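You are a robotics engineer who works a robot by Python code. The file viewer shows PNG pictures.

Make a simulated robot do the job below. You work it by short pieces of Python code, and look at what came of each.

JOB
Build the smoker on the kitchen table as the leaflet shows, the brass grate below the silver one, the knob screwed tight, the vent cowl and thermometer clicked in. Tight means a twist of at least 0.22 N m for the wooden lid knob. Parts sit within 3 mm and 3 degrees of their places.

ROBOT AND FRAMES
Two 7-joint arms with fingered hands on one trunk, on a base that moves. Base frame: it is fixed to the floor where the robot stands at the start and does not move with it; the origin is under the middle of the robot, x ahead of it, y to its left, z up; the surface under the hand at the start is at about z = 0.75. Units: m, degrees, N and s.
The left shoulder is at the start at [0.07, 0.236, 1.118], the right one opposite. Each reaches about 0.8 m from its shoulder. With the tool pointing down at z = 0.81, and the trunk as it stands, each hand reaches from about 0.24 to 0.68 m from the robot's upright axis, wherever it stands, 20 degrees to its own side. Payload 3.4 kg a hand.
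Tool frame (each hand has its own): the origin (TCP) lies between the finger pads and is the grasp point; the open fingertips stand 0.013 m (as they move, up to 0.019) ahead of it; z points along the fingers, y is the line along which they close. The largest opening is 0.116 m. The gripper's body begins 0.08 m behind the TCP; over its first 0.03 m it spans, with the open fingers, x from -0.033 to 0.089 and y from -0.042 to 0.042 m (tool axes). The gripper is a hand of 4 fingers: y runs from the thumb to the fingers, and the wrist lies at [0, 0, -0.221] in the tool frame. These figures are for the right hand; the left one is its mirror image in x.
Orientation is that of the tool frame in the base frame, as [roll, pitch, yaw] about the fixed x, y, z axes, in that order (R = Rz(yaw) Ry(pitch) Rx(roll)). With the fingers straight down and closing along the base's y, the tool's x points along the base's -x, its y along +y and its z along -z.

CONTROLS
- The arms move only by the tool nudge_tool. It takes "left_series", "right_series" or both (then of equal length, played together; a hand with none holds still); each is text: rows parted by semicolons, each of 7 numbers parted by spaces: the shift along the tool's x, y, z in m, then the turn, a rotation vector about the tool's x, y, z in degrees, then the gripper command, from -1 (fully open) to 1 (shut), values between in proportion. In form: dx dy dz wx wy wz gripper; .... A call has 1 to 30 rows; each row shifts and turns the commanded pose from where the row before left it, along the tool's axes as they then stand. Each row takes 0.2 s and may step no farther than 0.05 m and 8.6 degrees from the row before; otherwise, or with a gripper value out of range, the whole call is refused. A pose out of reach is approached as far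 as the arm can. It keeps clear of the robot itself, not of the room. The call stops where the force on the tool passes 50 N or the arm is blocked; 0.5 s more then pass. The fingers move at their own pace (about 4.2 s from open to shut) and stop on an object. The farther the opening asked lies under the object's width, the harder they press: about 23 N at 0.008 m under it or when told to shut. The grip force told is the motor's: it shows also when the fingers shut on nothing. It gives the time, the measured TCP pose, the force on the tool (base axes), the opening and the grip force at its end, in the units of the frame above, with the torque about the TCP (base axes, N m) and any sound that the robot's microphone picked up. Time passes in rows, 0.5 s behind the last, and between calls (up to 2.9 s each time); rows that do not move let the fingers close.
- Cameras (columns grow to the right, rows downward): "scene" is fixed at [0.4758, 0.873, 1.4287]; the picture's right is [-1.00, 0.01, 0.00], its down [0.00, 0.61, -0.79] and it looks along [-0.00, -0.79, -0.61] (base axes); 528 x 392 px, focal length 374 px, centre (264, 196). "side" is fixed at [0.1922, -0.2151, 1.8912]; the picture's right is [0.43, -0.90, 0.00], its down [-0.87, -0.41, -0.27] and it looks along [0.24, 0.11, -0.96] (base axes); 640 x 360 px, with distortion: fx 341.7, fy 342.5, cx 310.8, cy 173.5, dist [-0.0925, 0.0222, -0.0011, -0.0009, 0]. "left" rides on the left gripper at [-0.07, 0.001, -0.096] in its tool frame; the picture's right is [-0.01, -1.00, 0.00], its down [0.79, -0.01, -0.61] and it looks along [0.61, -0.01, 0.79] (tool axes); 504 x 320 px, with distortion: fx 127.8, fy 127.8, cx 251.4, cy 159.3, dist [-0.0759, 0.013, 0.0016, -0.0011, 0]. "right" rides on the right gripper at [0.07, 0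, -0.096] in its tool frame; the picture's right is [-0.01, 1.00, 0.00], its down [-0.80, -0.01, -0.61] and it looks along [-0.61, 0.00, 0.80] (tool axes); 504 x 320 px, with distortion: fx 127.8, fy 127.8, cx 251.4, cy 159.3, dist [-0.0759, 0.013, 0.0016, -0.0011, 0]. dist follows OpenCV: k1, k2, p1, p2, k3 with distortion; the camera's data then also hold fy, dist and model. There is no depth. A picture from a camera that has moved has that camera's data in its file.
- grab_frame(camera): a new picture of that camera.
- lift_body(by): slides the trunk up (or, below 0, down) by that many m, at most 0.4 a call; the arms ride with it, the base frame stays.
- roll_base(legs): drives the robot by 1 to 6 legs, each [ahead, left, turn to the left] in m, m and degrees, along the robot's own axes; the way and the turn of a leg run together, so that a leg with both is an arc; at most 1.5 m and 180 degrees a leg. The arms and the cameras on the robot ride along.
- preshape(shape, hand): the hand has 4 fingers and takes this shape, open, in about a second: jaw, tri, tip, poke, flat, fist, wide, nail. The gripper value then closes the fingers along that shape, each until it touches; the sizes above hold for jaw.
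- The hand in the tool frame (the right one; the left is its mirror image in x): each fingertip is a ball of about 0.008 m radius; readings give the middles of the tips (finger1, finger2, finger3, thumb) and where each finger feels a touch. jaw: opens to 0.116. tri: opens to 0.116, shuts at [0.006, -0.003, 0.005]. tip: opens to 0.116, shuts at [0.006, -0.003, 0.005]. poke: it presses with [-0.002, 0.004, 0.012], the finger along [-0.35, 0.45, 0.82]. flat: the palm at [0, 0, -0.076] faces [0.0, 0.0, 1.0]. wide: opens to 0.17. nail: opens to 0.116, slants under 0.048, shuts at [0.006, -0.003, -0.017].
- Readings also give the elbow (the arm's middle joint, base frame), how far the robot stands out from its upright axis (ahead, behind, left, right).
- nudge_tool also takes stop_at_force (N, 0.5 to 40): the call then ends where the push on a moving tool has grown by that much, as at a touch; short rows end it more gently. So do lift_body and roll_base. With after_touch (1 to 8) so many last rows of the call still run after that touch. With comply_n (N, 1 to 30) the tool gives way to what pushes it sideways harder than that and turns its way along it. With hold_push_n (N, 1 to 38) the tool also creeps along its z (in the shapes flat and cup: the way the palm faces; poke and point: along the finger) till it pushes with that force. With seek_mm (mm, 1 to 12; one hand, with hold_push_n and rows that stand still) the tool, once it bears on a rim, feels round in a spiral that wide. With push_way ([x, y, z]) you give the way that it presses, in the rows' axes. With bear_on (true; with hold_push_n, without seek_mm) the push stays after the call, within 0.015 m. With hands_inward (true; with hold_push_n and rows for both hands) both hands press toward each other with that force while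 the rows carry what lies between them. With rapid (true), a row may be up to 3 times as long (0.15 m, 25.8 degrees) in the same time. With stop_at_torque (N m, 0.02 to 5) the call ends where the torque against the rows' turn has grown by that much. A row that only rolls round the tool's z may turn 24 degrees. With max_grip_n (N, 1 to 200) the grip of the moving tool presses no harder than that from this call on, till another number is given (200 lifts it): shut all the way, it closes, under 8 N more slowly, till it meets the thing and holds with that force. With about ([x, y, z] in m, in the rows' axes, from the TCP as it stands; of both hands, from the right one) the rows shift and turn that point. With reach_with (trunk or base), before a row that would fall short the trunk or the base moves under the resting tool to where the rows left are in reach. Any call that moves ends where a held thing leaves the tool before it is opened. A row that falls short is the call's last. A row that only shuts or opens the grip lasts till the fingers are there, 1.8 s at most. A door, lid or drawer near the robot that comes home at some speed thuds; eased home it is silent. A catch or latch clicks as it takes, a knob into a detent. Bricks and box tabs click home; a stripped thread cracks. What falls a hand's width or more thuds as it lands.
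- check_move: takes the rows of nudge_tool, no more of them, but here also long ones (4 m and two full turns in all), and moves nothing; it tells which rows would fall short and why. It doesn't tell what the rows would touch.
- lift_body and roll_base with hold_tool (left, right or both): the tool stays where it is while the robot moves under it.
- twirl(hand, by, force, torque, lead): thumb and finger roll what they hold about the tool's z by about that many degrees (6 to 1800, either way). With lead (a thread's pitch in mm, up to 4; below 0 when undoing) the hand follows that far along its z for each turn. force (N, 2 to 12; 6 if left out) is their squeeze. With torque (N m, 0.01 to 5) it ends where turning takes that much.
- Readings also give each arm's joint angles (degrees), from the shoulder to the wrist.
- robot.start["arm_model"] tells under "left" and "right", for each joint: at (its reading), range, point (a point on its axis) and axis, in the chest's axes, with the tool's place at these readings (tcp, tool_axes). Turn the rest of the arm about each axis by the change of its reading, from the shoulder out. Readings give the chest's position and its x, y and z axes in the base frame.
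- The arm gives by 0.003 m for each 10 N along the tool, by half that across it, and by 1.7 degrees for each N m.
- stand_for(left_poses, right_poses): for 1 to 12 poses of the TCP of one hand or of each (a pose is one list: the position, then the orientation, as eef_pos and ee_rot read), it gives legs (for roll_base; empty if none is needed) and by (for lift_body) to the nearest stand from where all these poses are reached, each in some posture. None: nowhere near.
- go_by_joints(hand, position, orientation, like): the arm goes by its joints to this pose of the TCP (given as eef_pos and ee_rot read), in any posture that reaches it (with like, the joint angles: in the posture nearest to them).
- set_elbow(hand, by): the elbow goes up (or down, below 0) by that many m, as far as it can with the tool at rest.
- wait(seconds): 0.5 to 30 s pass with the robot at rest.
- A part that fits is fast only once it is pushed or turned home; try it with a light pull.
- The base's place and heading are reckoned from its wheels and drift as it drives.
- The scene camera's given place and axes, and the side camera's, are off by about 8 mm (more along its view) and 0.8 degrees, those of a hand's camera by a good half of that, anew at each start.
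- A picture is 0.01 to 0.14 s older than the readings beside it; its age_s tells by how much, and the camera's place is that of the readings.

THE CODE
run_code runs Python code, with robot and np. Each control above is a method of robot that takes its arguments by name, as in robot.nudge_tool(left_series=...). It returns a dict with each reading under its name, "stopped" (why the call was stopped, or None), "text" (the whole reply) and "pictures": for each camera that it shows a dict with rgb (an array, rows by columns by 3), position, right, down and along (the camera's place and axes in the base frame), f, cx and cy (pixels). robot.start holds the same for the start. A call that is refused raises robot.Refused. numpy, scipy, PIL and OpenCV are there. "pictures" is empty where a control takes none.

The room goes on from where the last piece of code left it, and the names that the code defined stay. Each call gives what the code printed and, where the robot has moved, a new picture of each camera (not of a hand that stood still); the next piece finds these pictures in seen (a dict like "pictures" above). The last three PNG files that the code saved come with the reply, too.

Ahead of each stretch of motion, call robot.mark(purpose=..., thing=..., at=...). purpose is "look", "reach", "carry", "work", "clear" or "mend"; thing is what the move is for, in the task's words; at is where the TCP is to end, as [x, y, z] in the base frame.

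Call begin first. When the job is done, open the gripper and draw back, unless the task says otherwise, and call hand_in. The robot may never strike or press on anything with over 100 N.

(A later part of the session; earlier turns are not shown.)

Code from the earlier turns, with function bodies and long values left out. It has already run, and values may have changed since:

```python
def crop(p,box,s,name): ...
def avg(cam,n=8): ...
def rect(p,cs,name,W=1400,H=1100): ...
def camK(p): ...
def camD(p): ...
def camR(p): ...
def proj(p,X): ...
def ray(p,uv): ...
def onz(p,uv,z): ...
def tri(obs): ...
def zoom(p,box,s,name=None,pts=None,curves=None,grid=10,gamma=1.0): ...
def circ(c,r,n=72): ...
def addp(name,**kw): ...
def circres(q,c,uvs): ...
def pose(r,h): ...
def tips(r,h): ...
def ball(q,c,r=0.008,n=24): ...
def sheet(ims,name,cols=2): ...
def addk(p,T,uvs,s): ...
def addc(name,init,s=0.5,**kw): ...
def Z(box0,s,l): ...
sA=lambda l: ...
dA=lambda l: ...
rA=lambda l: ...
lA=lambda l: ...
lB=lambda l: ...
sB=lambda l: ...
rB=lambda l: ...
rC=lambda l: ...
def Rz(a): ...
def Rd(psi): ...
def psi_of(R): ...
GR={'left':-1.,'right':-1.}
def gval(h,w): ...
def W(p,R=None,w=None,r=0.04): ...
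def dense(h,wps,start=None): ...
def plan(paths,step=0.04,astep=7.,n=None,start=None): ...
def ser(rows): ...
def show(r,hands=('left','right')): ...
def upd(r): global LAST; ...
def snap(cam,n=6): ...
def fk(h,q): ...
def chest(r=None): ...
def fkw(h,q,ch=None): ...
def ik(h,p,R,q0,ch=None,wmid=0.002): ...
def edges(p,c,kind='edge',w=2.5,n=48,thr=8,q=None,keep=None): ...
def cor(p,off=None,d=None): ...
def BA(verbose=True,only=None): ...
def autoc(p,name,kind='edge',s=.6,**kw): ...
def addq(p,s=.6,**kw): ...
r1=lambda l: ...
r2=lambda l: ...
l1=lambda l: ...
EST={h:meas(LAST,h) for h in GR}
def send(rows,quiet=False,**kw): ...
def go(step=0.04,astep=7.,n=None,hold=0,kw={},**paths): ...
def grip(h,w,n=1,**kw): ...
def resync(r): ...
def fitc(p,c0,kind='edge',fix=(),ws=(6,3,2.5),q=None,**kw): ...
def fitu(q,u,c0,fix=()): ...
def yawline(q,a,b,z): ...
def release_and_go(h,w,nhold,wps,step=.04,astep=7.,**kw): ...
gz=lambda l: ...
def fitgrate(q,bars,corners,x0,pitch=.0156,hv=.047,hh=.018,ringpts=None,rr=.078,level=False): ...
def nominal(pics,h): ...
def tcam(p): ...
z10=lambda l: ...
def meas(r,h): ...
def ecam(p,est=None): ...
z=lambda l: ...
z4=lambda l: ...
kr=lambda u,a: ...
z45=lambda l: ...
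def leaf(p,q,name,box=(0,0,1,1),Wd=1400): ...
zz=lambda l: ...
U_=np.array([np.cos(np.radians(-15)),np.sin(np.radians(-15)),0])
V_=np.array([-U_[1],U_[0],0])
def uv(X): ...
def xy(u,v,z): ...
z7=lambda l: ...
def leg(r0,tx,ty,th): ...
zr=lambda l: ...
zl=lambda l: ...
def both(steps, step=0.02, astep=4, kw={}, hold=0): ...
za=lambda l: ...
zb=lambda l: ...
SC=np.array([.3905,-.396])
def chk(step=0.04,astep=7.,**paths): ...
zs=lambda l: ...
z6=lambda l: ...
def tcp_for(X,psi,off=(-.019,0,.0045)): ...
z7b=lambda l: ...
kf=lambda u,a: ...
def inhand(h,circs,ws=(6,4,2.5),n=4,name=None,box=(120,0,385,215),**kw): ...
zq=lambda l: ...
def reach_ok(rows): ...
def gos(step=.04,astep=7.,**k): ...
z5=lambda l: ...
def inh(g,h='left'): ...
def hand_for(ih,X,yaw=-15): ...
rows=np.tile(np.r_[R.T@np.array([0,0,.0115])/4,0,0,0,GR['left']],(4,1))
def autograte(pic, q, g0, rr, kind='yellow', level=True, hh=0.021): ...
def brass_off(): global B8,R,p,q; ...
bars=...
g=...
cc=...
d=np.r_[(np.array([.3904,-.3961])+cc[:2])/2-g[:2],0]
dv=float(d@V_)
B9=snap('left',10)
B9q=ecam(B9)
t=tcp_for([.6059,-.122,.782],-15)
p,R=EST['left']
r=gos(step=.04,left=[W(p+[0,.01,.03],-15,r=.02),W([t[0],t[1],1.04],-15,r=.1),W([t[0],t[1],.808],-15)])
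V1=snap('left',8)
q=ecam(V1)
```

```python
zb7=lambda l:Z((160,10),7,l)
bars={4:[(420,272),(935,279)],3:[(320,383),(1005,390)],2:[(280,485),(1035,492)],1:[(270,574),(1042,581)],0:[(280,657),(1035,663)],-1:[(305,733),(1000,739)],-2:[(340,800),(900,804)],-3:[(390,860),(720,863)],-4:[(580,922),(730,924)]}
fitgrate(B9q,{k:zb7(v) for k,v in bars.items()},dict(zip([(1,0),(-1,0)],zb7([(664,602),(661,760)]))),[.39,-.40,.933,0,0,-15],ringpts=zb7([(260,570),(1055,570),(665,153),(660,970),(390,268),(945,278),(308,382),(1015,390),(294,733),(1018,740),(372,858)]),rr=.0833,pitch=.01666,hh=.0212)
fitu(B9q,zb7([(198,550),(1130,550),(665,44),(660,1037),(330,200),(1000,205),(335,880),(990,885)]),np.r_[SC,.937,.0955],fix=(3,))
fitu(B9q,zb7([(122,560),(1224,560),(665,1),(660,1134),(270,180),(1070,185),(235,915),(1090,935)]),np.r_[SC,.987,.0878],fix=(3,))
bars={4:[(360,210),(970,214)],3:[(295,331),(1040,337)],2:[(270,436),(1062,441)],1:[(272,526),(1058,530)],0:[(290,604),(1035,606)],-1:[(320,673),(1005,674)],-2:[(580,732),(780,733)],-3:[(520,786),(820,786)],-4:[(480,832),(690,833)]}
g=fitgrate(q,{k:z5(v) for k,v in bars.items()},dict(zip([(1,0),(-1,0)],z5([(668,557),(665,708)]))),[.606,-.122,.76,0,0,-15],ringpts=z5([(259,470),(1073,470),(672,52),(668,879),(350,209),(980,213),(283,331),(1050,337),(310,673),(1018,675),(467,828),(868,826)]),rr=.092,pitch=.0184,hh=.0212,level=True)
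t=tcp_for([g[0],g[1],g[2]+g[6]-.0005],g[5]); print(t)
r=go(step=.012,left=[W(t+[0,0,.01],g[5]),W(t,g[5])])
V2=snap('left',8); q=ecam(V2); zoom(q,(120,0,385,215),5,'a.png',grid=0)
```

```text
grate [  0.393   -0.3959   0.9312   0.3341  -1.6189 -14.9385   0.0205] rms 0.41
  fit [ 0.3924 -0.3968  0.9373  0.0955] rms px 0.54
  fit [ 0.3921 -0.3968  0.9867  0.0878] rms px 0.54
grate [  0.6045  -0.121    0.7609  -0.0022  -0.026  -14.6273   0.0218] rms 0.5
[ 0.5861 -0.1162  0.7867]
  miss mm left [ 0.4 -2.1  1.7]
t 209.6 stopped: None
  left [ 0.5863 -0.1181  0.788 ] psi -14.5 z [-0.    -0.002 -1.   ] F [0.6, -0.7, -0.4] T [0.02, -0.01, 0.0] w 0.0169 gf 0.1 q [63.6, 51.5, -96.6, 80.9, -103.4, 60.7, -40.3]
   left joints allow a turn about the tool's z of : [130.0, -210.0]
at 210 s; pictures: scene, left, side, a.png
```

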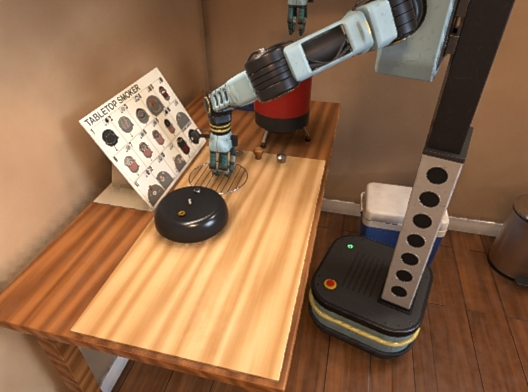

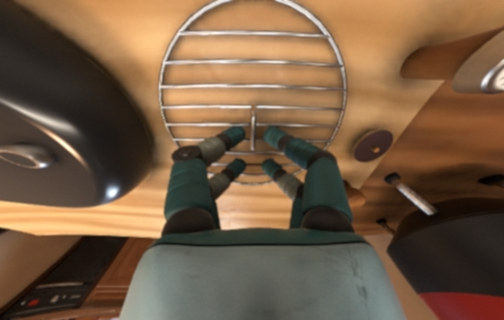

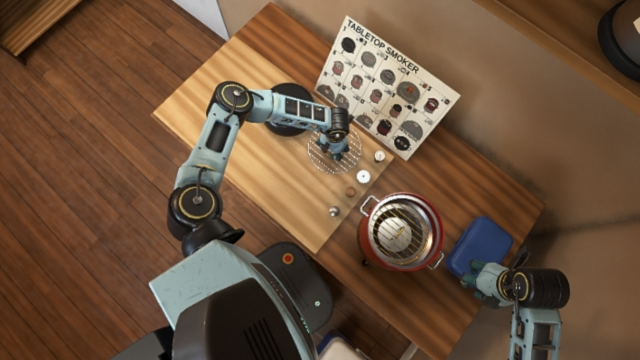

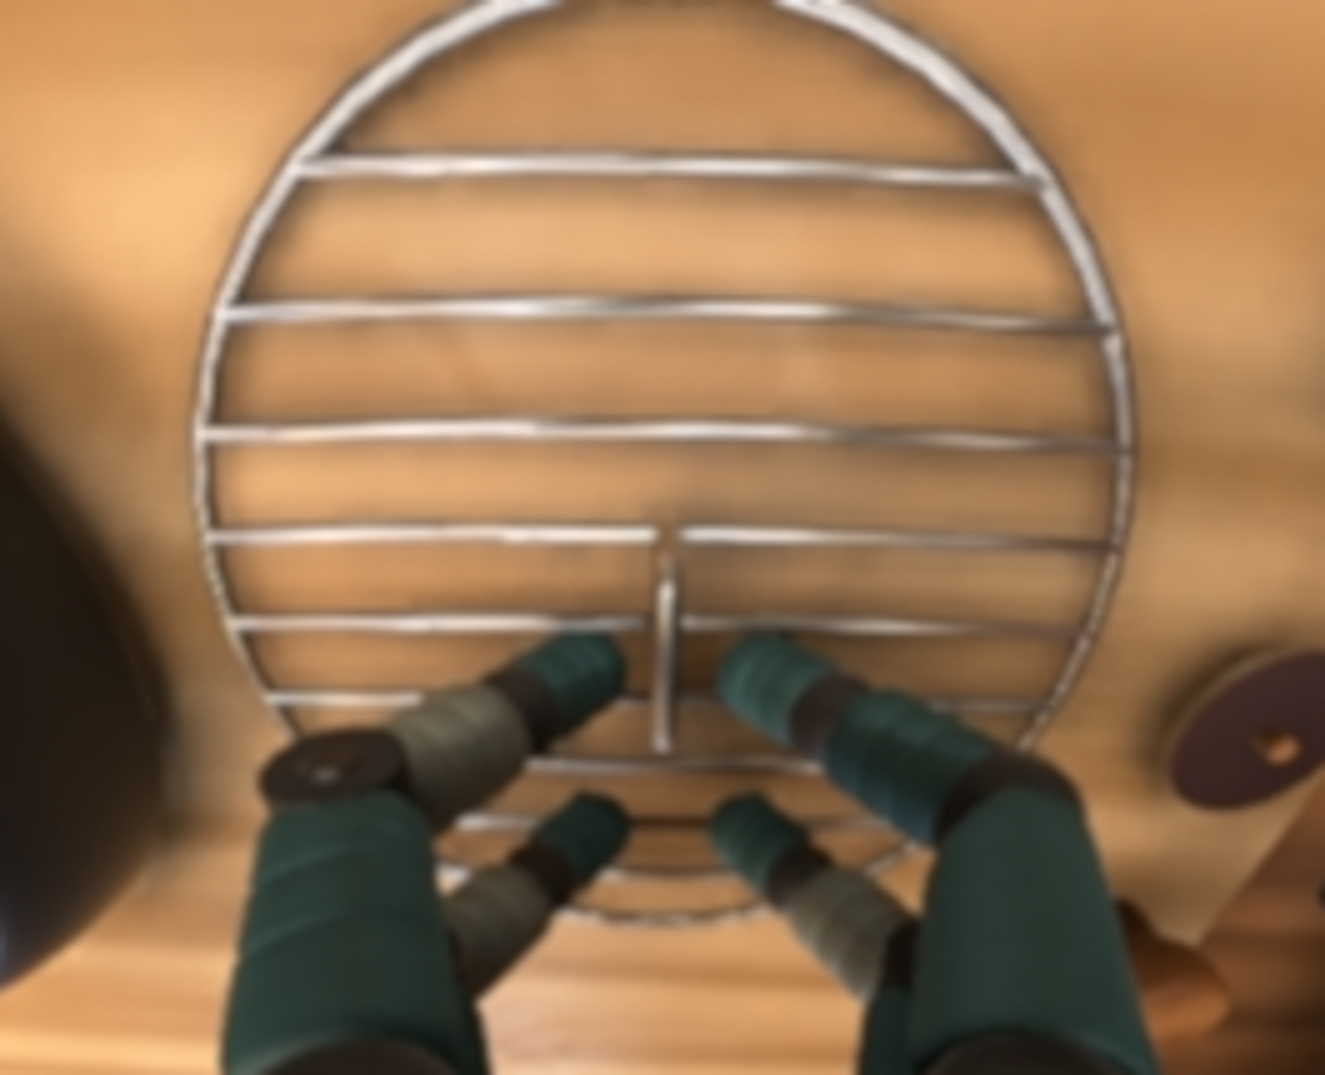

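```python
p,R=EST['left']
bars={4:[(315,168),(1025,182)],3:[(232,314),(1098,330)],2:[(213,434),(1112,449)],1:[(220,538),(1105,547)],0:[(243,625),(1072,633)],-1:[(280,699),(1035,708)],-2:[(535,764),(815,767)],-3:[(465,821),(870,824)],-4:[(450,872),(720,876)]}
g=fitgrate(q,{k:z5(v) for k,v in bars.items()},dict(zip([(1,0),(-1,0)],z5([(667,577),(663,745)]))),[.606,-.122,.76,0,0,-15],ringpts=z5([(202,440),(1124,450),(667,918),(300,167),(1038,182),(221,314),(1110,330),(270,699),(1048,708),(440,35),(900,43)]),rr=.092,pitch=.0184,hh=.0212,level=True)
hb=R.T@(g[:3]+[0,0,g[6]]-p); print('bar in tool',hb)
if -.003<hb[2]<.006 and abs(hb[0]+.019)<.0025:
    r=grip('left',0,2); print(r['left_fingertips'])
    robot.mark(purpose='carry',thing='silver grate onto the upper ledge',at=[.373,-.391,1.012])
    r=go(step=.015,hold=2,left=[W(p+[-.002,0,.03],R)]); print(r['left_fingertips'])
    V3=snap('left',8); q=ecam(V3); zoom(q,(120,0,385,215),5,'a.png',grid=0)
```

```text
grate [  0.6049  -0.1207   0.7601   0.0023  -0.0367 -14.6934   0.0215] rms 0.53
bar in tool [-0.0189  0.0012  0.0057]
  miss mm left [ 0.8 -1.   3.3]
t 211.5 stopped: None
  left [ 0.5871 -0.1188  0.7902] psi -14.5 z [ 0.006 -0.005 -1.   ] F [0.6, 1.8, 9.7] T [-0.02, -0.15, 0.04] w 0.0017 gf 4.9 q [63.8, 51.8, -96.5, 81.3, -103.7, 60.8, -40.0]
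   left_mean force : [-0.01, 0.47, 2.88]
   left_touch : [[-0.0193, 0.0011, 0.0073], None, None, [-0.019, -0.0018, 0.007]]
   right_mean force : [-0.22, -0.05, 0.02]
   left joints allow a turn about the tool's z of : [130.0, -210.0]
[[-0.0193, 0.0042, 0.0025], [0.0195, 0.0062, 0.0048], [0.0189, -0.0059, 0.0048], [-0.019, -0.0035, 0.0021]]
  miss mm left [-1.   0.2 -5.5]
t 212.7 stopped: stopped in row 4 (left hand): the held thing left the tool; the commanded pose is now the measured one
  left [ 0.583  -0.1172  0.8117] psi -14.6 z [-0.001 -0.003 -1.   ] F [0.6, -0.4, 0.4] T [-0.01, 0.02, -0.02] w 0.0005 gf 7.7 q [65.7, 54.4, -95.8, 85.9, -103.6, 63.6, -38.7]
   left joints allow a turn about the tool's z of : [130.0, -210.0]
   stopped in row 4 (left hand) : the held thing left the tool; the commanded pose is now the measured one
[[-0.019, 0.0037, 0.003], [0.0194, 0.0064, 0.0041], [0.0192, -0.0058, 0.0042], [-0.0192, -0.0076, 0.0024]]
at 213 s; pictures: scene, left, side, a.png
```

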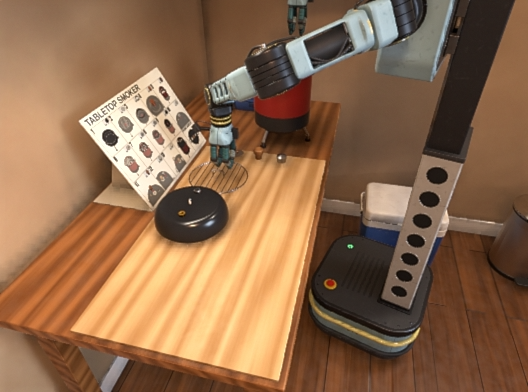

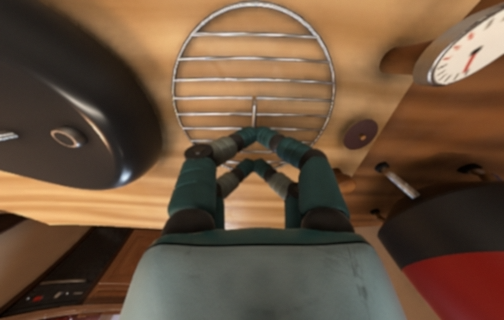

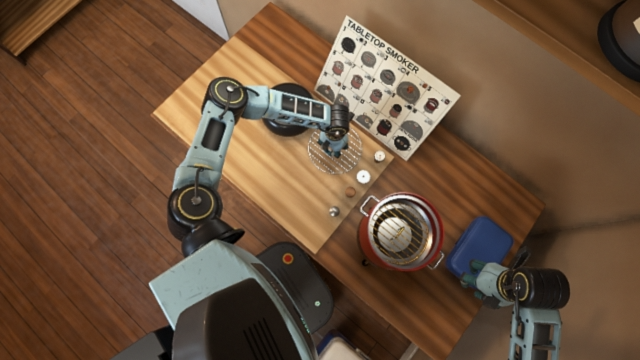

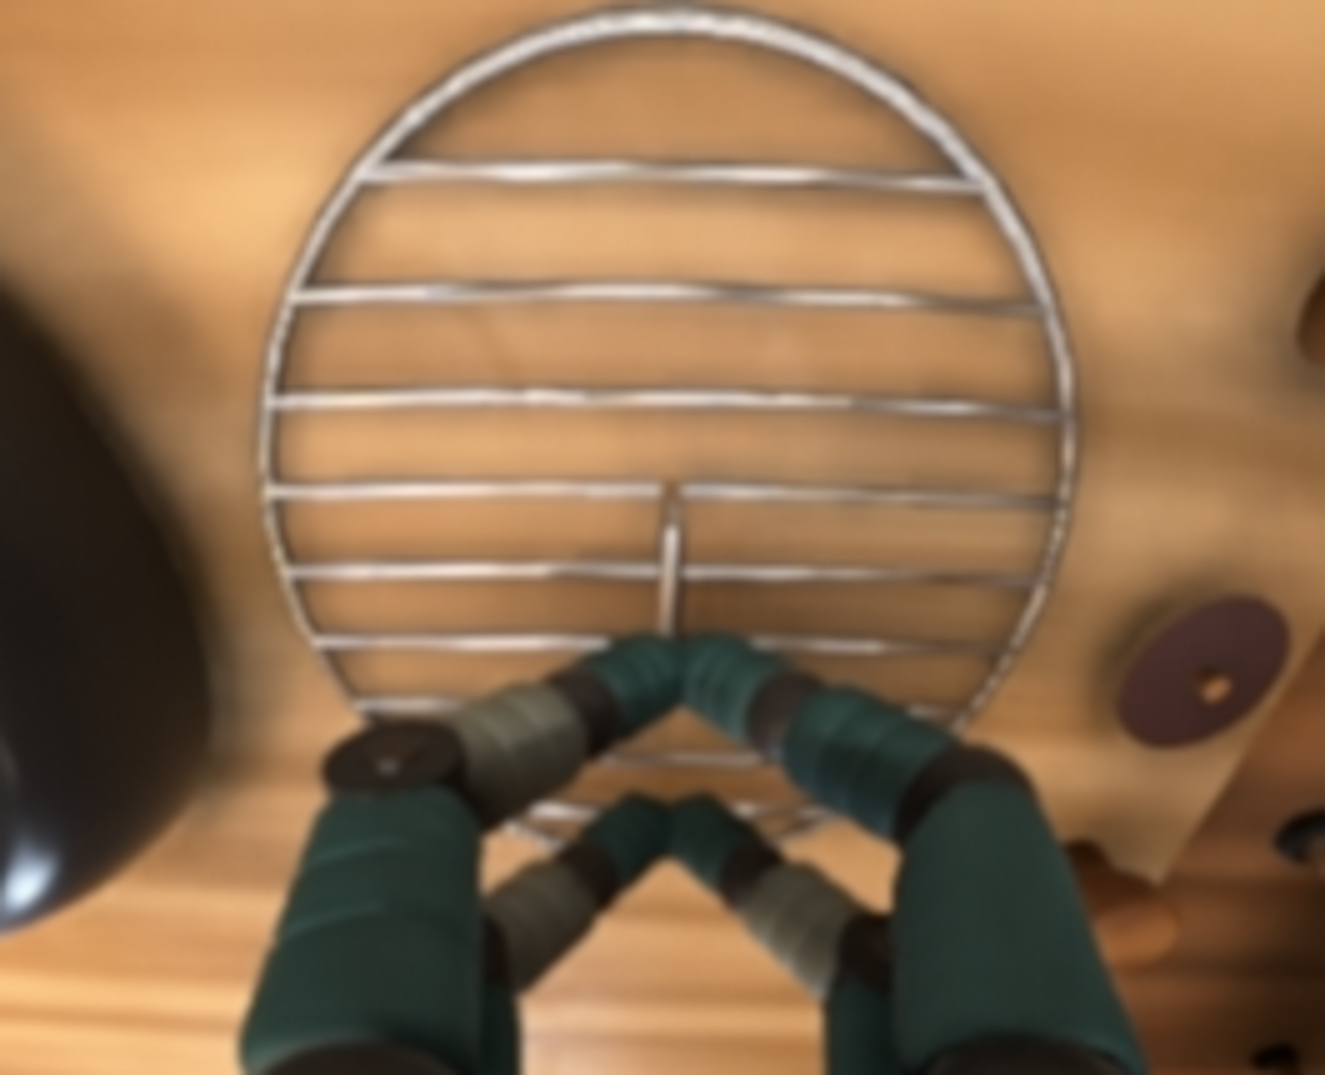

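```python
bars={4:[(375,174),(970,186)],3:[(303,297),(1035,311)],2:[(278,403),(1055,417)],1:[(278,493),(1052,502)],0:[(298,572),(1030,580)],-1:[(325,641),(1000,648)],-2:[(365,704),(955,710)],-3:[(610,758),(760,758)]}
g=fitgrate(q,{k:z5(v) for k,v in bars.items()},dict(zip([(1,0)],z5([(671,522)]))),[.606,-.122,.76,0,0,-15],ringpts=z5([(265,440),(1069,440),(672,20),(365,173),(982,186),(293,297),(1046,311),(317,641),(1014,649),(355,705),(970,711),(510,826),(820,828)]),rr=.092,pitch=.0184,hh=.0215,level=True)
t=tcp_for([g[0],g[1],g[2]+.0215],g[5],(-.019,0,.0005)); print(t)
robot.mark(purpose='mend',thing='silver grate, pinched again',at=t.round(3).tolist())
r=go(step=.006,left=[W(t+[0,0,.014],g[5],.016),W(t,g[5],.016)])
V2=snap('left',8); q=ecam(V2); zoom(q,(120,0,385,215),5,'a.png',grid=0)
```

```text
grate [  0.6044  -0.1224   0.7601  -0.0007  -0.0125 -14.7105   0.025 ] rms 0.46
[ 0.586  -0.1176  0.7821]
  miss mm left [ 0.2  0.2 -0.3]
t 214.7 stopped: None
  left [ 0.5868 -0.1173  0.7812] psi -14.6 z [-0.002 -0.001 -1.   ] F [0.1, 0.3, -0.2] T [-0.01, -0.01, 0.01] w 0.0169 gf 0.0 q [62.8, 51.0, -96.2, 80.1, -103.7, 60.3, -40.4]
   left joints allow a turn about the tool's z of : [130.0, -210.0]
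at 215 s; pictures: scene, left, side, a.png
```

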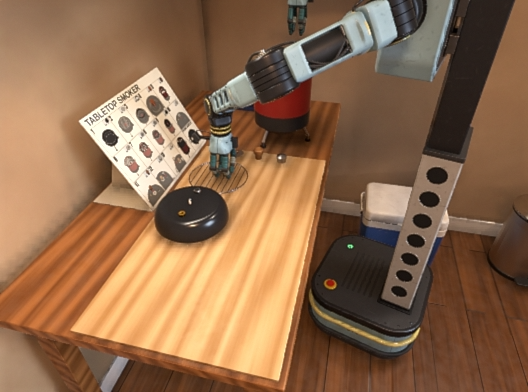

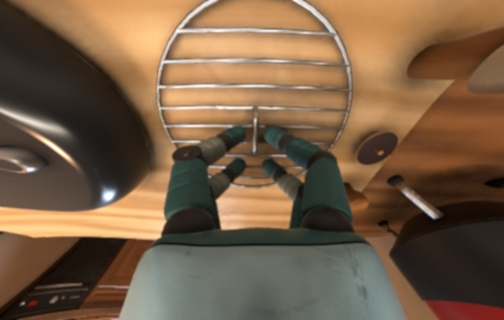

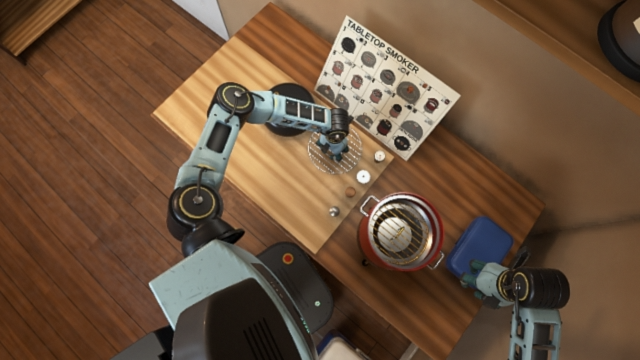

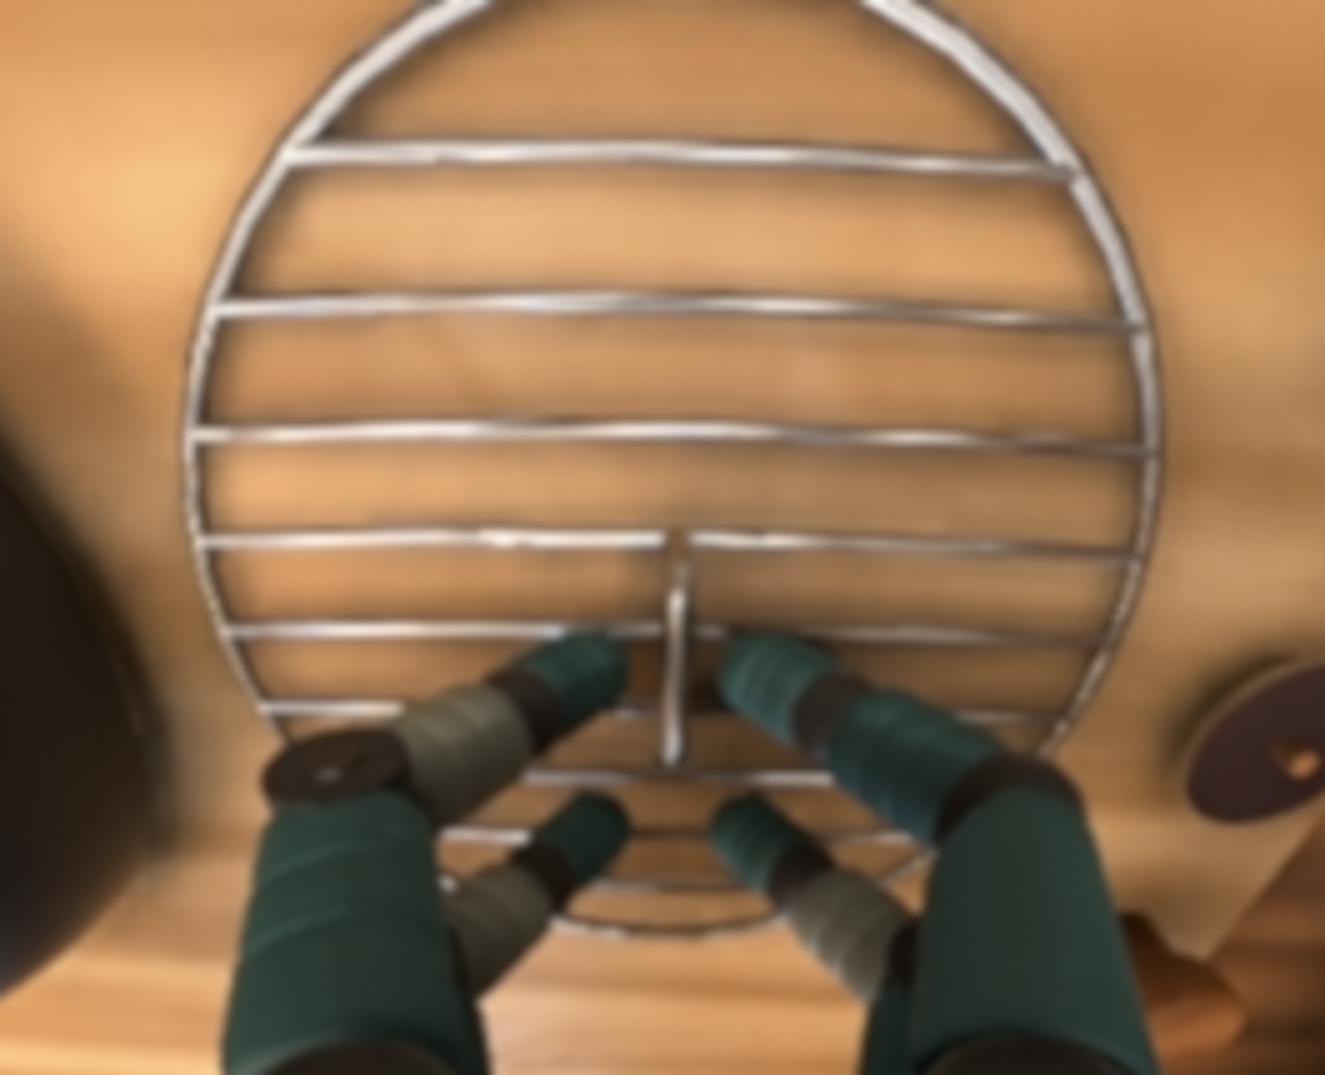

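```python
p,R=EST['left']
r=grip('left',0,2); print(r['left_fingertips'])
if r['left_ft_force'][2]<3:
    robot.mark(purpose='carry',thing='silver grate onto the upper ledge',at=[.373,-.391,1.005])
    r=go(step=.015,hold=2,left=[W(p+[-.002,0,.03],R)]); print(r['left_fingertips'])
V3=snap('left',8); q=ecam(V3); zoom(q,(120,0,385,215),5,'a.png',grid=0)
```

```text
miss mm left [ 0.1 -0.1 -0.6]
t 216.4 stopped: None
  left [ 0.5868 -0.1175  0.7808] psi -14.6 z [-0.003 -0.003 -1.   ] F [0.5, -0.3, -0.6] T [0.02, 0.03, 0.02] w 0.0001 gf 22.7 q [62.7, 51.0, -96.3, 80.0, -103.7, 60.3, -40.5]
   left_mean force : [0.17, -0.12, -0.08]
   left_touch : [[-0.0202, -0.0001, 0.0001], None, None, [-0.02, -0.0026, -0.001]]
   right_mean force : [0.11, 0.0, -0.05]
   left joints allow a turn about the tool's z of : [130.0, -210.0]
[[-0.0189, -0.0001, 0.0025], [0.0189, 0.003, 0.0041], [0.0186, -0.0059, 0.0035], [-0.0193, -0.0028, 0.0023]]
  miss mm left [-2.2  0.4  1.3]
t 217.9 stopped: None
  left [ 0.5827 -0.1168  0.8125] psi -14.6 z [-0.001 -0.003 -1.   ] F [-0.3, 0.2, -1.4] T [0.02, 0.01, -0.01] w 0.0001 gf 23.3 q [65.5, 54.6, -95.3, 86.4, -103.8, 64.1, -38.5]
   left_mean force : [0.03, 0.08, -0.56]
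   left_touch : [[-0.0193, 0.0007, -0.0003], None, None, [-0.0206, -0.0032, -0.0011]]
   right_mean force : [0.02, -0.22, 0.31]
   left joints allow a turn about the tool's z of : [130.0, -210.0]
[[-0.0189, -0.0001, 0.0025], [0.0189, 0.003, 0.0041], [0.0186, -0.0059, 0.0035], [-0.0193, -0.0028, 0.0023]]
at 218 s; pictures: scene, left, side, a.png
```

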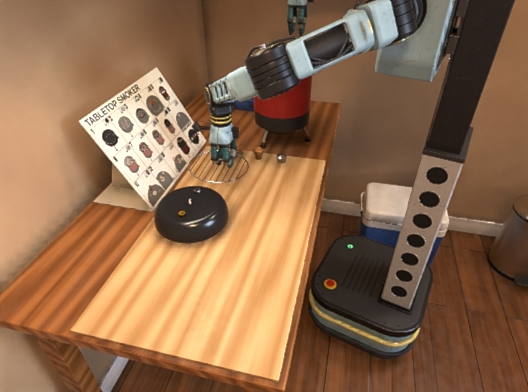

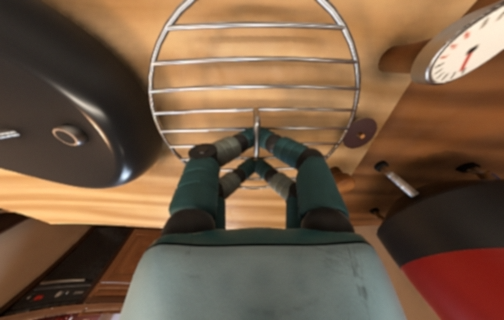

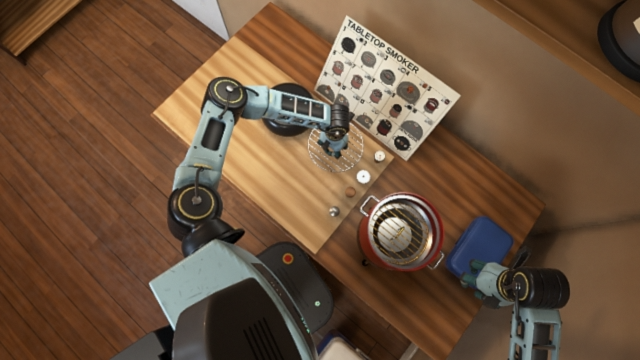

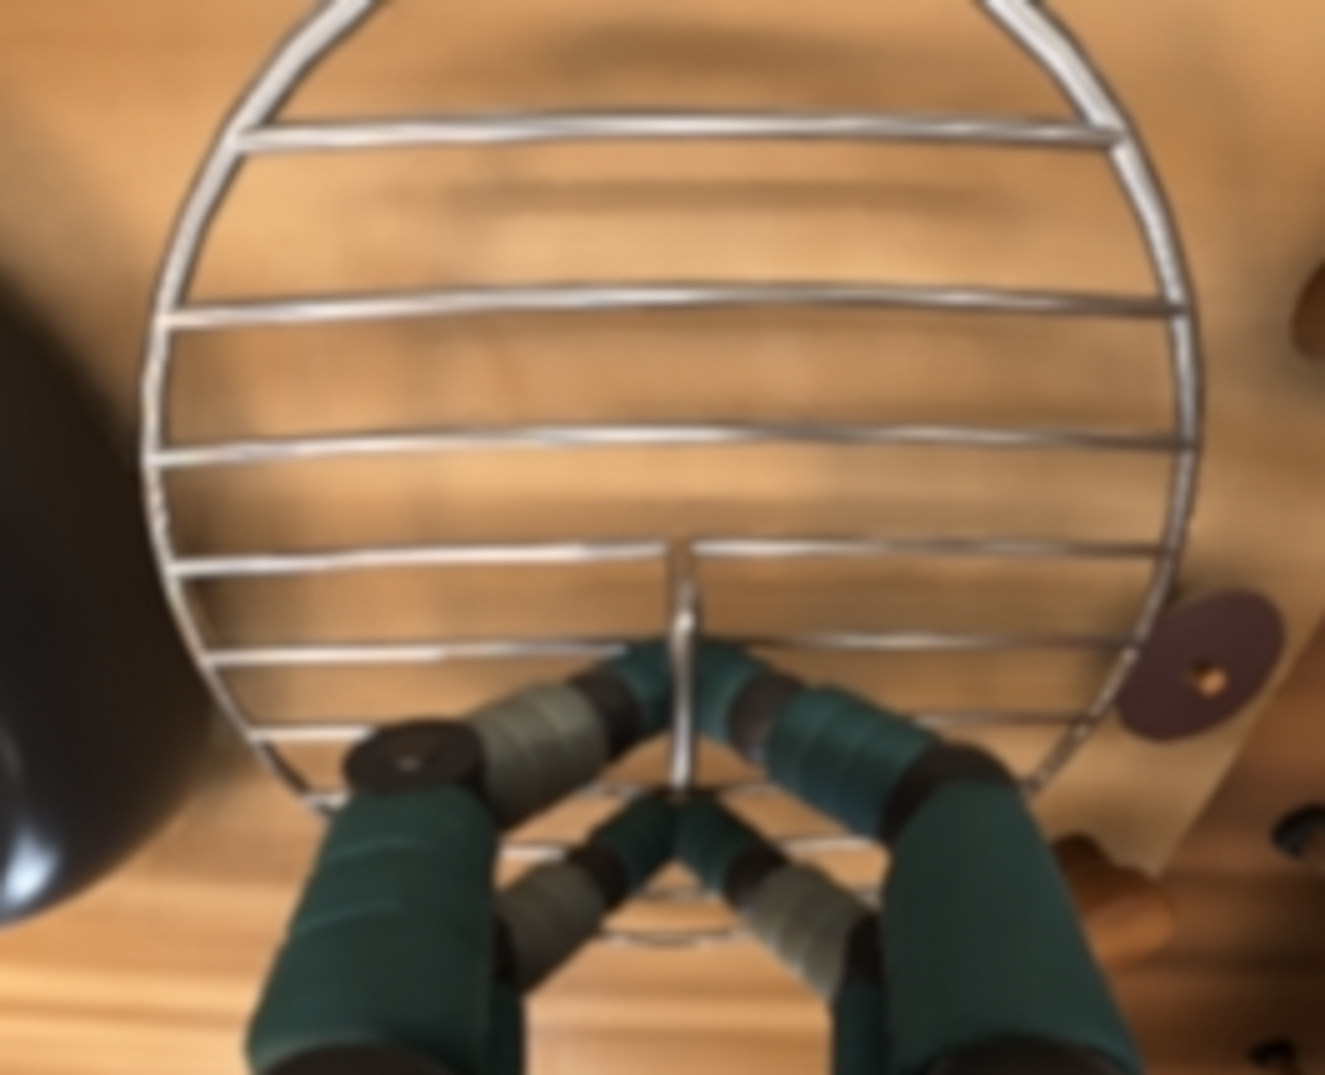

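```python
p,R=EST['left']
bars={4:[(250,141),(1100,138)],3:[(175,321),(1168,312)],2:[(165,460),(1175,445)],1:[(185,570),(1158,552)],0:[(218,660),(1125,645)],-1:[(262,736),(1075,721)],-2:[(320,802),(770,790)],-3:[(505,852),(880,846)],-4:[(660,897),(875,895)]}
g=fitgrate(q,{k:z5(v) for k,v in bars.items()},dict(zip([(1,0),(-1,0)],z5([(685,612),(681,787)]))),[.606,-.122,.8,0,0,-15],ringpts=z5([(152,420),(1189,400),(668,939),(236,141),(1116,138),(163,321),(1181,312),(252,737),(1087,721),(355,3),(1005,3),(308,802),(1035,786)]),rr=.092,pitch=.0184,hh=.0215)
IS=inh(g); print(IS[0]); a,Ra=hand_for(IS,[.3915,-.3965,1.02])
r=gos(step=.036,left=[W([p[0]-.015,p[1],1.06],None,r=.09),W([a[0],a[1],1.06],Ra,r=.02),W(a,Ra)]); print(r['left_fingertips'])
V4=snap('left',8); q=ecam(V4); p,R=EST['left']
kb=lambda u,a:u[1]<150 or 232<u[0]<275
cb,u,e=fitc(V4,np.r_[SC,1.009,.1],fix=(3,),ws=(4,2.5),q=q,keep=kb); print('barrel',cb,e,len(u),'grate',p+R@IS[0])
zoom(q,(120,0,385,215),5,'a.png',grid=0,gamma=.7,curves=[circ(cb[:3],.1),circ(p+R@IS[0],.092)])
```

```text
grate [  0.6015  -0.1235   0.799    1.1842  -4.1413 -13.5345   0.0211] rms 0.35
[-0.0193 -0.0013  0.0135]
  miss mm left [ 1.2 -0.4 -3.7]
t 223.1 stopped: None
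  left [ 0.3759 -0.3908  1.0316] psi -16.5 z [-0.069  0.    -0.998] F [-0.8, 0.4, -1.3] T [-0.04, 0.05, 0.01] w 0.0001 gf 22.6 q [87.3, 11.9, -86.8, 88.6, -89.0, 91.4, 0.8]
   left_touch : [[-0.0199, 0.0, 0.0], None, None, [-0.0207, -0.0027, -0.0018]]
   left joints allow a turn about the tool's z of : [170.0, -170.0]
[[-0.0189, -0.0001, 0.0025], [0.0189, 0.003, 0.0041], [0.0186, -0.0059, 0.0035], [-0.0193, -0.0028, 0.0023]]
barrel [ 0.3884 -0.3945  1.0085  0.1   ] 0.2653989965170433 25 grate [ 0.392  -0.3967  1.0186]
at 223 s; pictures: scene, left, side, a.png
```

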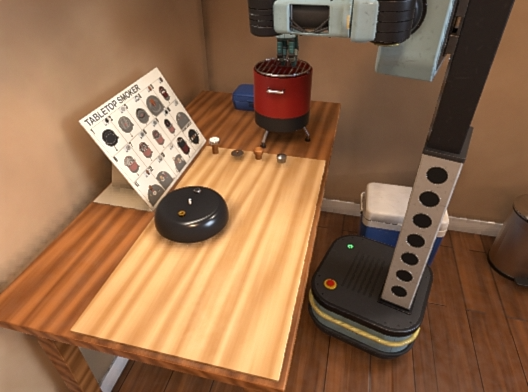

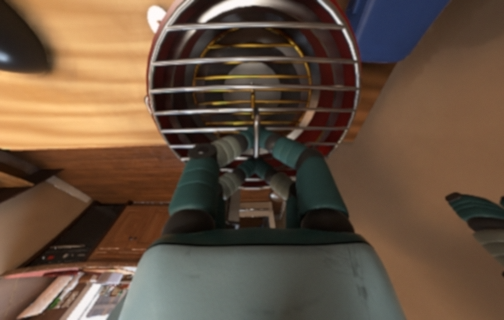

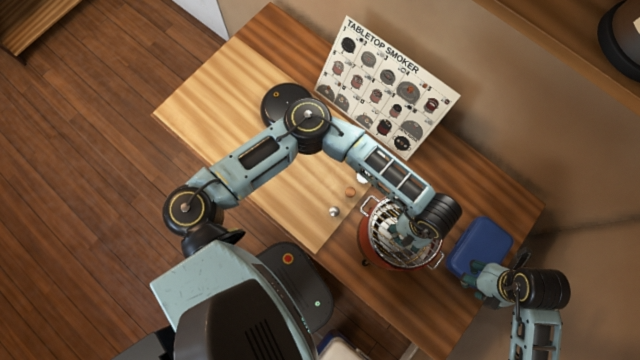

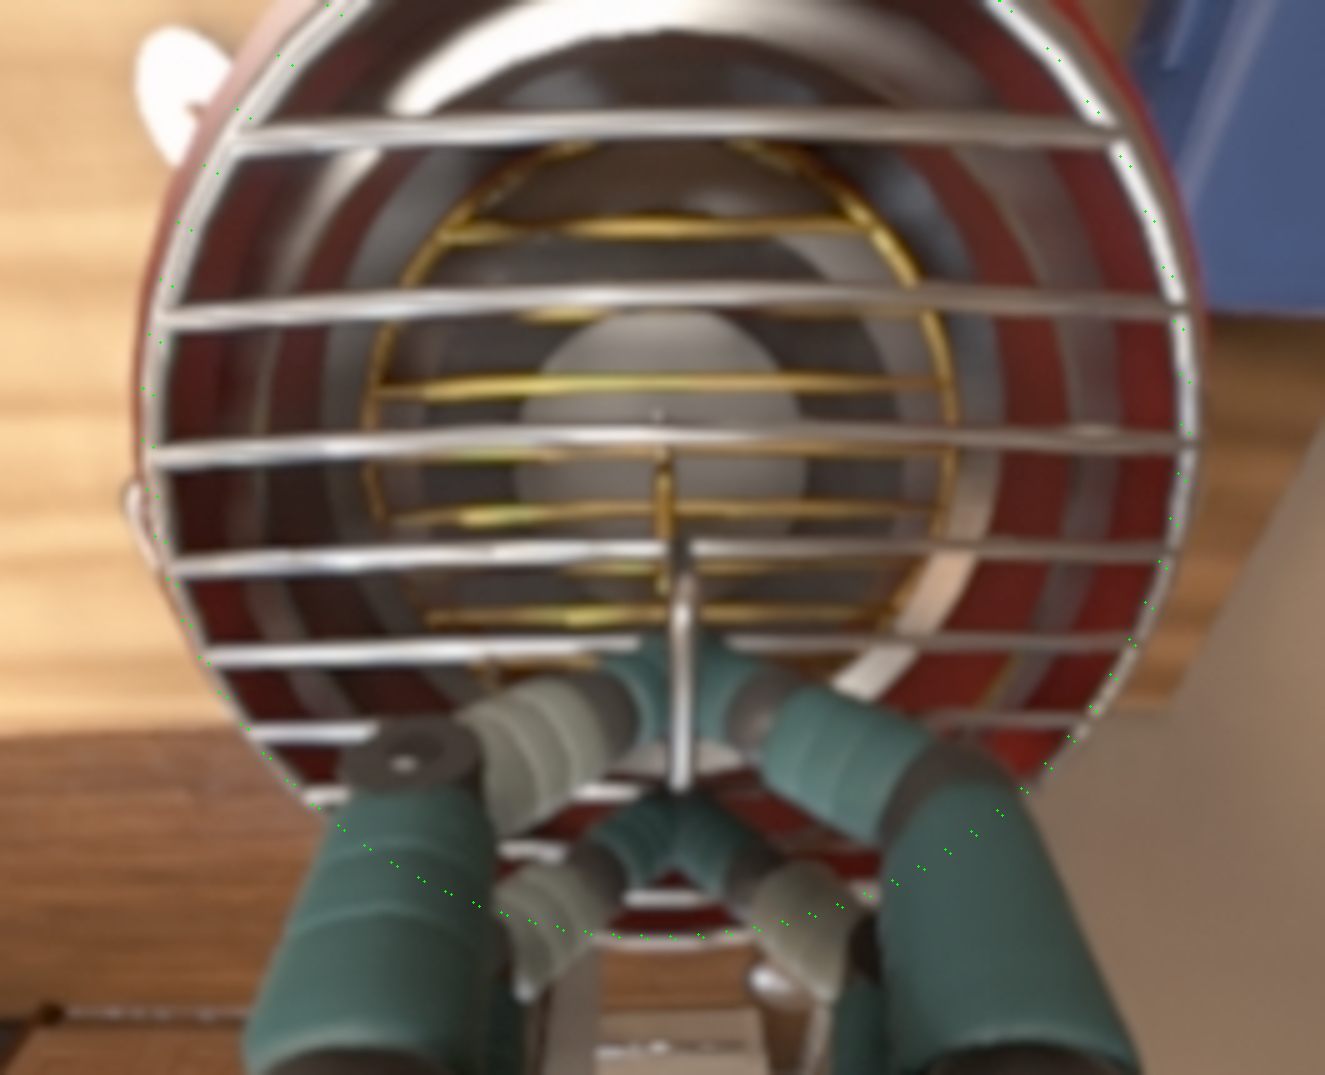

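```python
import inspect
pl=snap('left');pr=snap('right');ps=snap('side');pc=snap('scene')
ql=ecam(pl);qr=ecam(pr)
p,R=EST['left']; G=p+R@IS[0]; print(G)
BA=np.array([.3912,-.3963])
zoom(ql,(120,0,380,200),5,'a.png',curves=[circ([*BA,1.009],.1,120),circ(G,.092,120)],grid=0)
zoom(qr,(0,0,504,320),3,'b.png',curves=[circ([*BA,1.009],.1,120),circ(G,.092,120)],grid=0)
zoom(cor(ps),(200,0,640,300),3,'c.png',grid=0)
```

```text
[ 0.392  -0.3967  1.0186]
at 223 s; pictures: a.png, b.png, c.png
```

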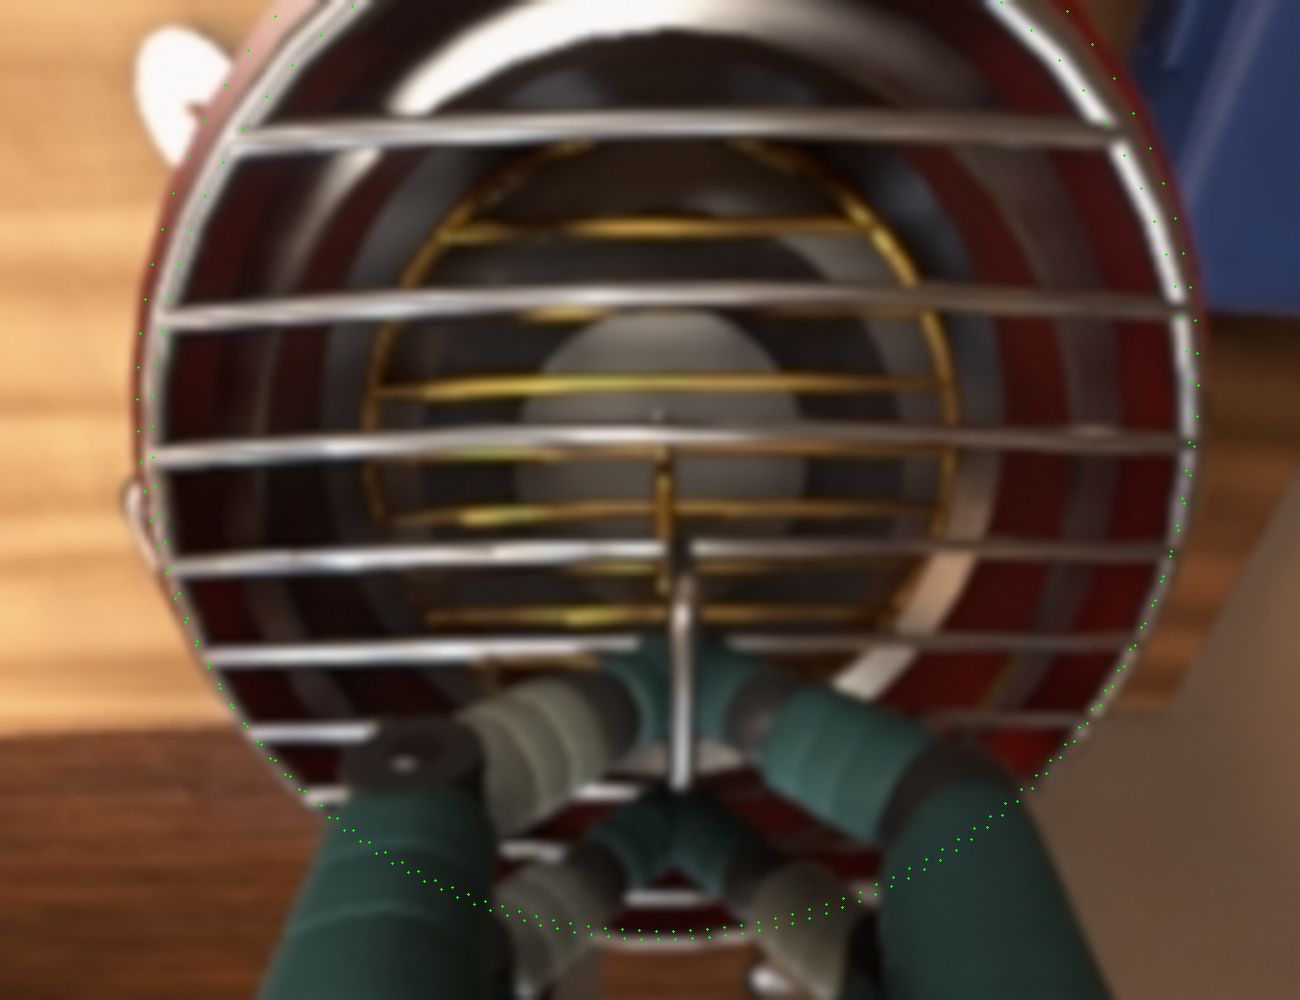

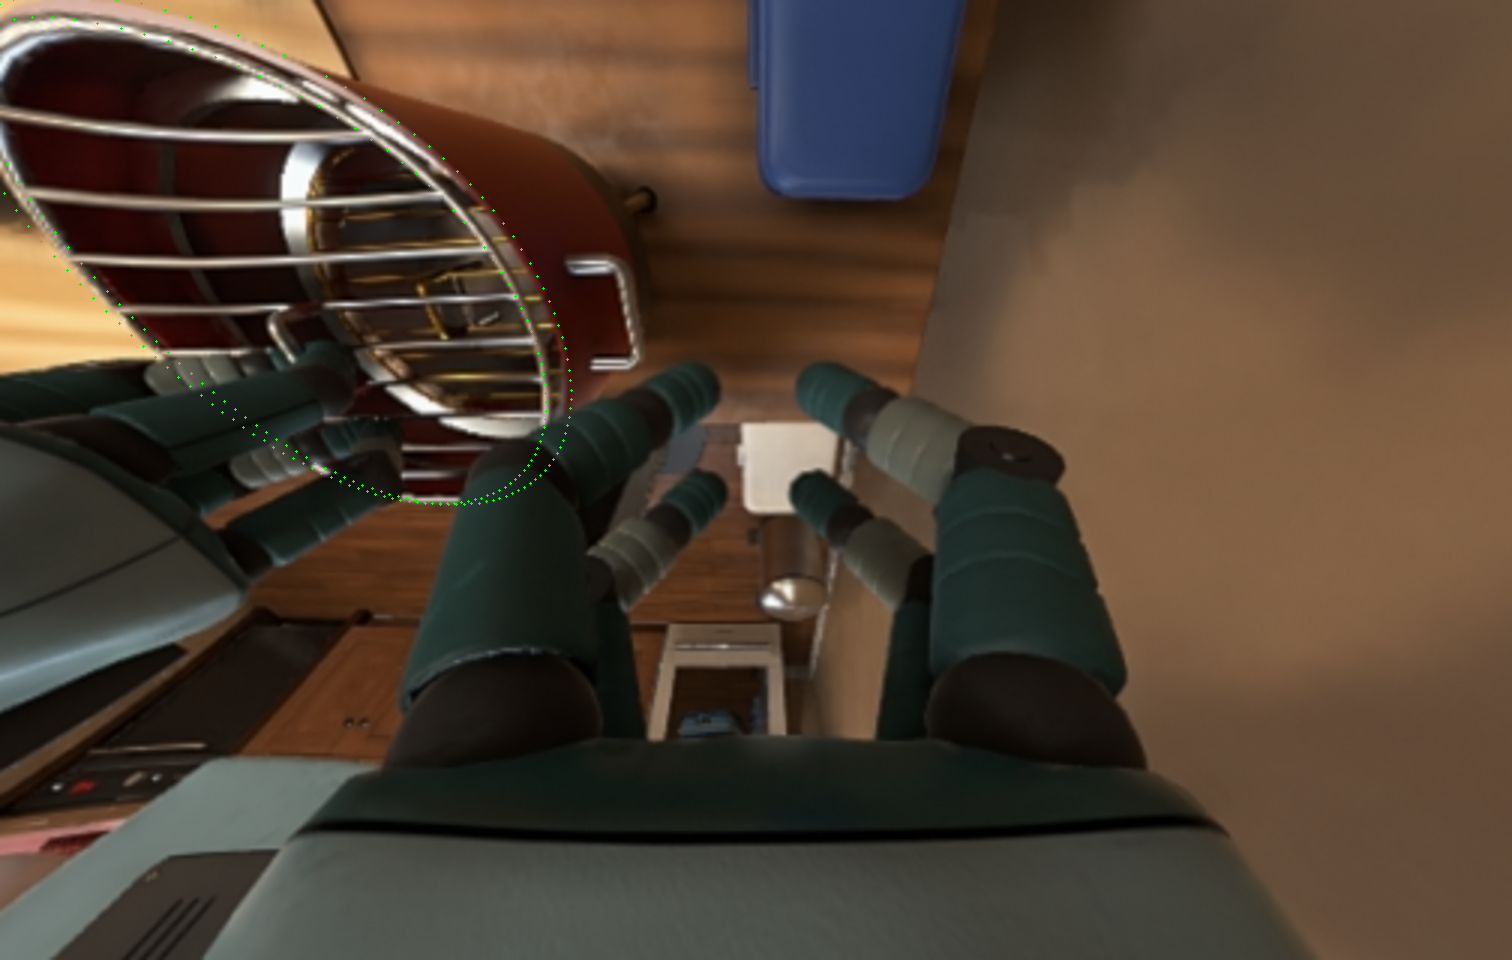

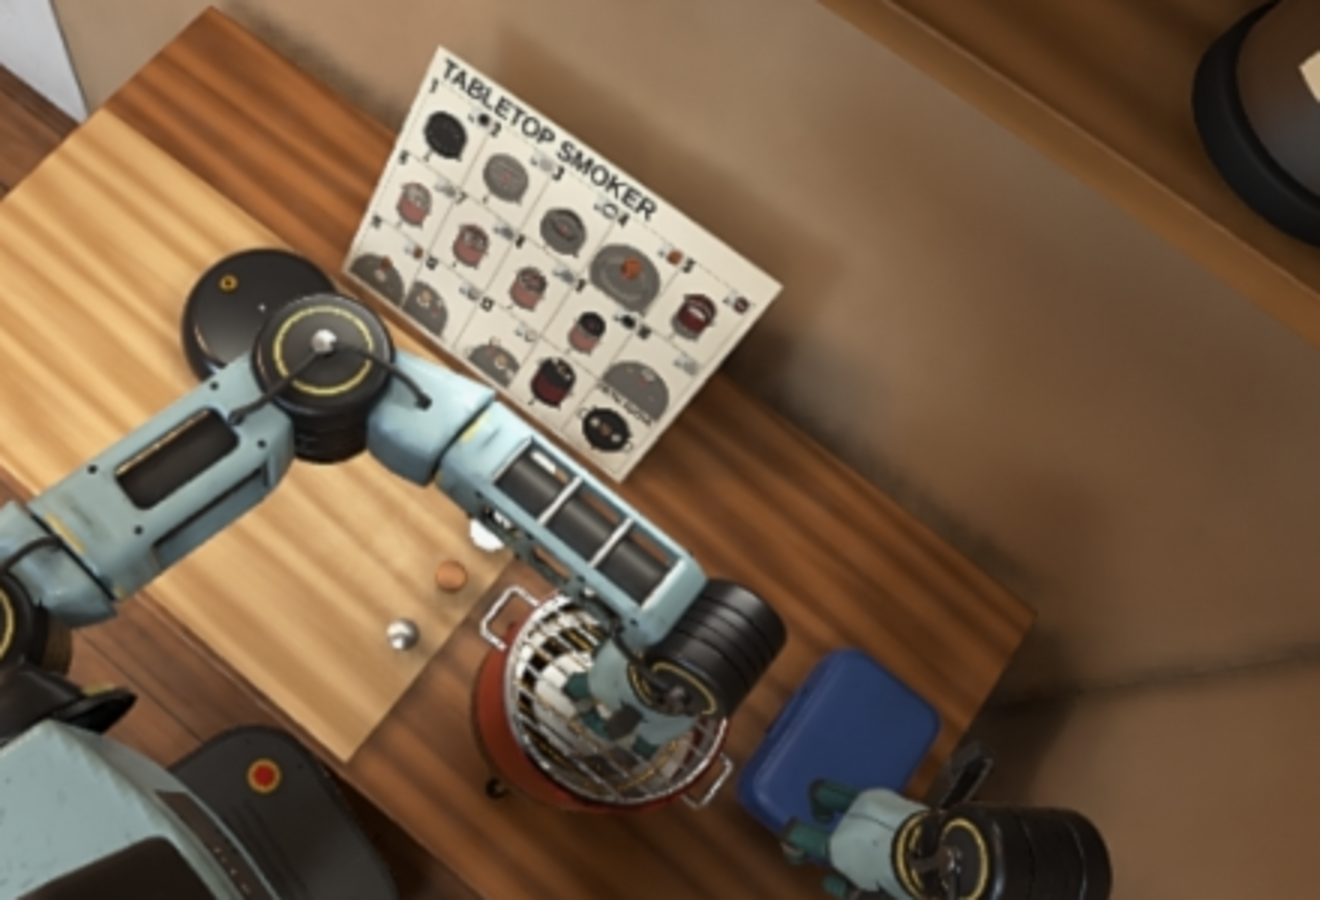

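```python
p,R=EST['left']
T=np.array([.3912,-.3963,.9925])-R@IS[0]
robot.mark(purpose='carry',thing='silver grate',at=list(T))
r=go(step=.008,left=[W(T,R)],kw=dict(stop_at_force=2.5))
pl=snap('left');pr=snap('right')
ql=ecam(pl);qr=ecam(pr)
p,R=EST['left']; G=p+R@IS[0]; print(G)
zoom(ql,(120,0,380,200),5,'a.png',curves=[circ([*BA,1.009],.1,120),circ(G,.092,120)],grid=0)
zoom(qr,(0,0,260,200),5,'b.png',grid=0)
```

```text
miss mm left [-0.7 -0.6  0.3]
t 225.6 stopped: stopped in row 6 (left hand): the force on the tool changed by as much as was asked; the commanded pose now lies on the row's line, as far along as the tool got
  left [ 0.3733 -0.39    1.0081] psi -16.2 z [-0.069  0.002 -0.998] F [-0.3, 0.2, -1.0] T [0.06, -0.04, 0.04] w 0.0001 gf 23.1 q [85.3, 11.6, -88.6, 88.3, -91.0, 89.2, 0.7]
   left_touch : [[-0.0198, -0.0001, 0.0014], None, None, [-0.0191, -0.0032, -0.002]]
   left joints allow a turn about the tool's z of : [170.0, -170.0]
   stopped in row 6 (left hand) : the force on the tool changed by as much as was asked; the commanded pose now lies on the row's line, as far along as the tool got
[ 0.3906 -0.3968  0.9928]
at 226 s; pictures: scene, left, side, a.png, b.png
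```

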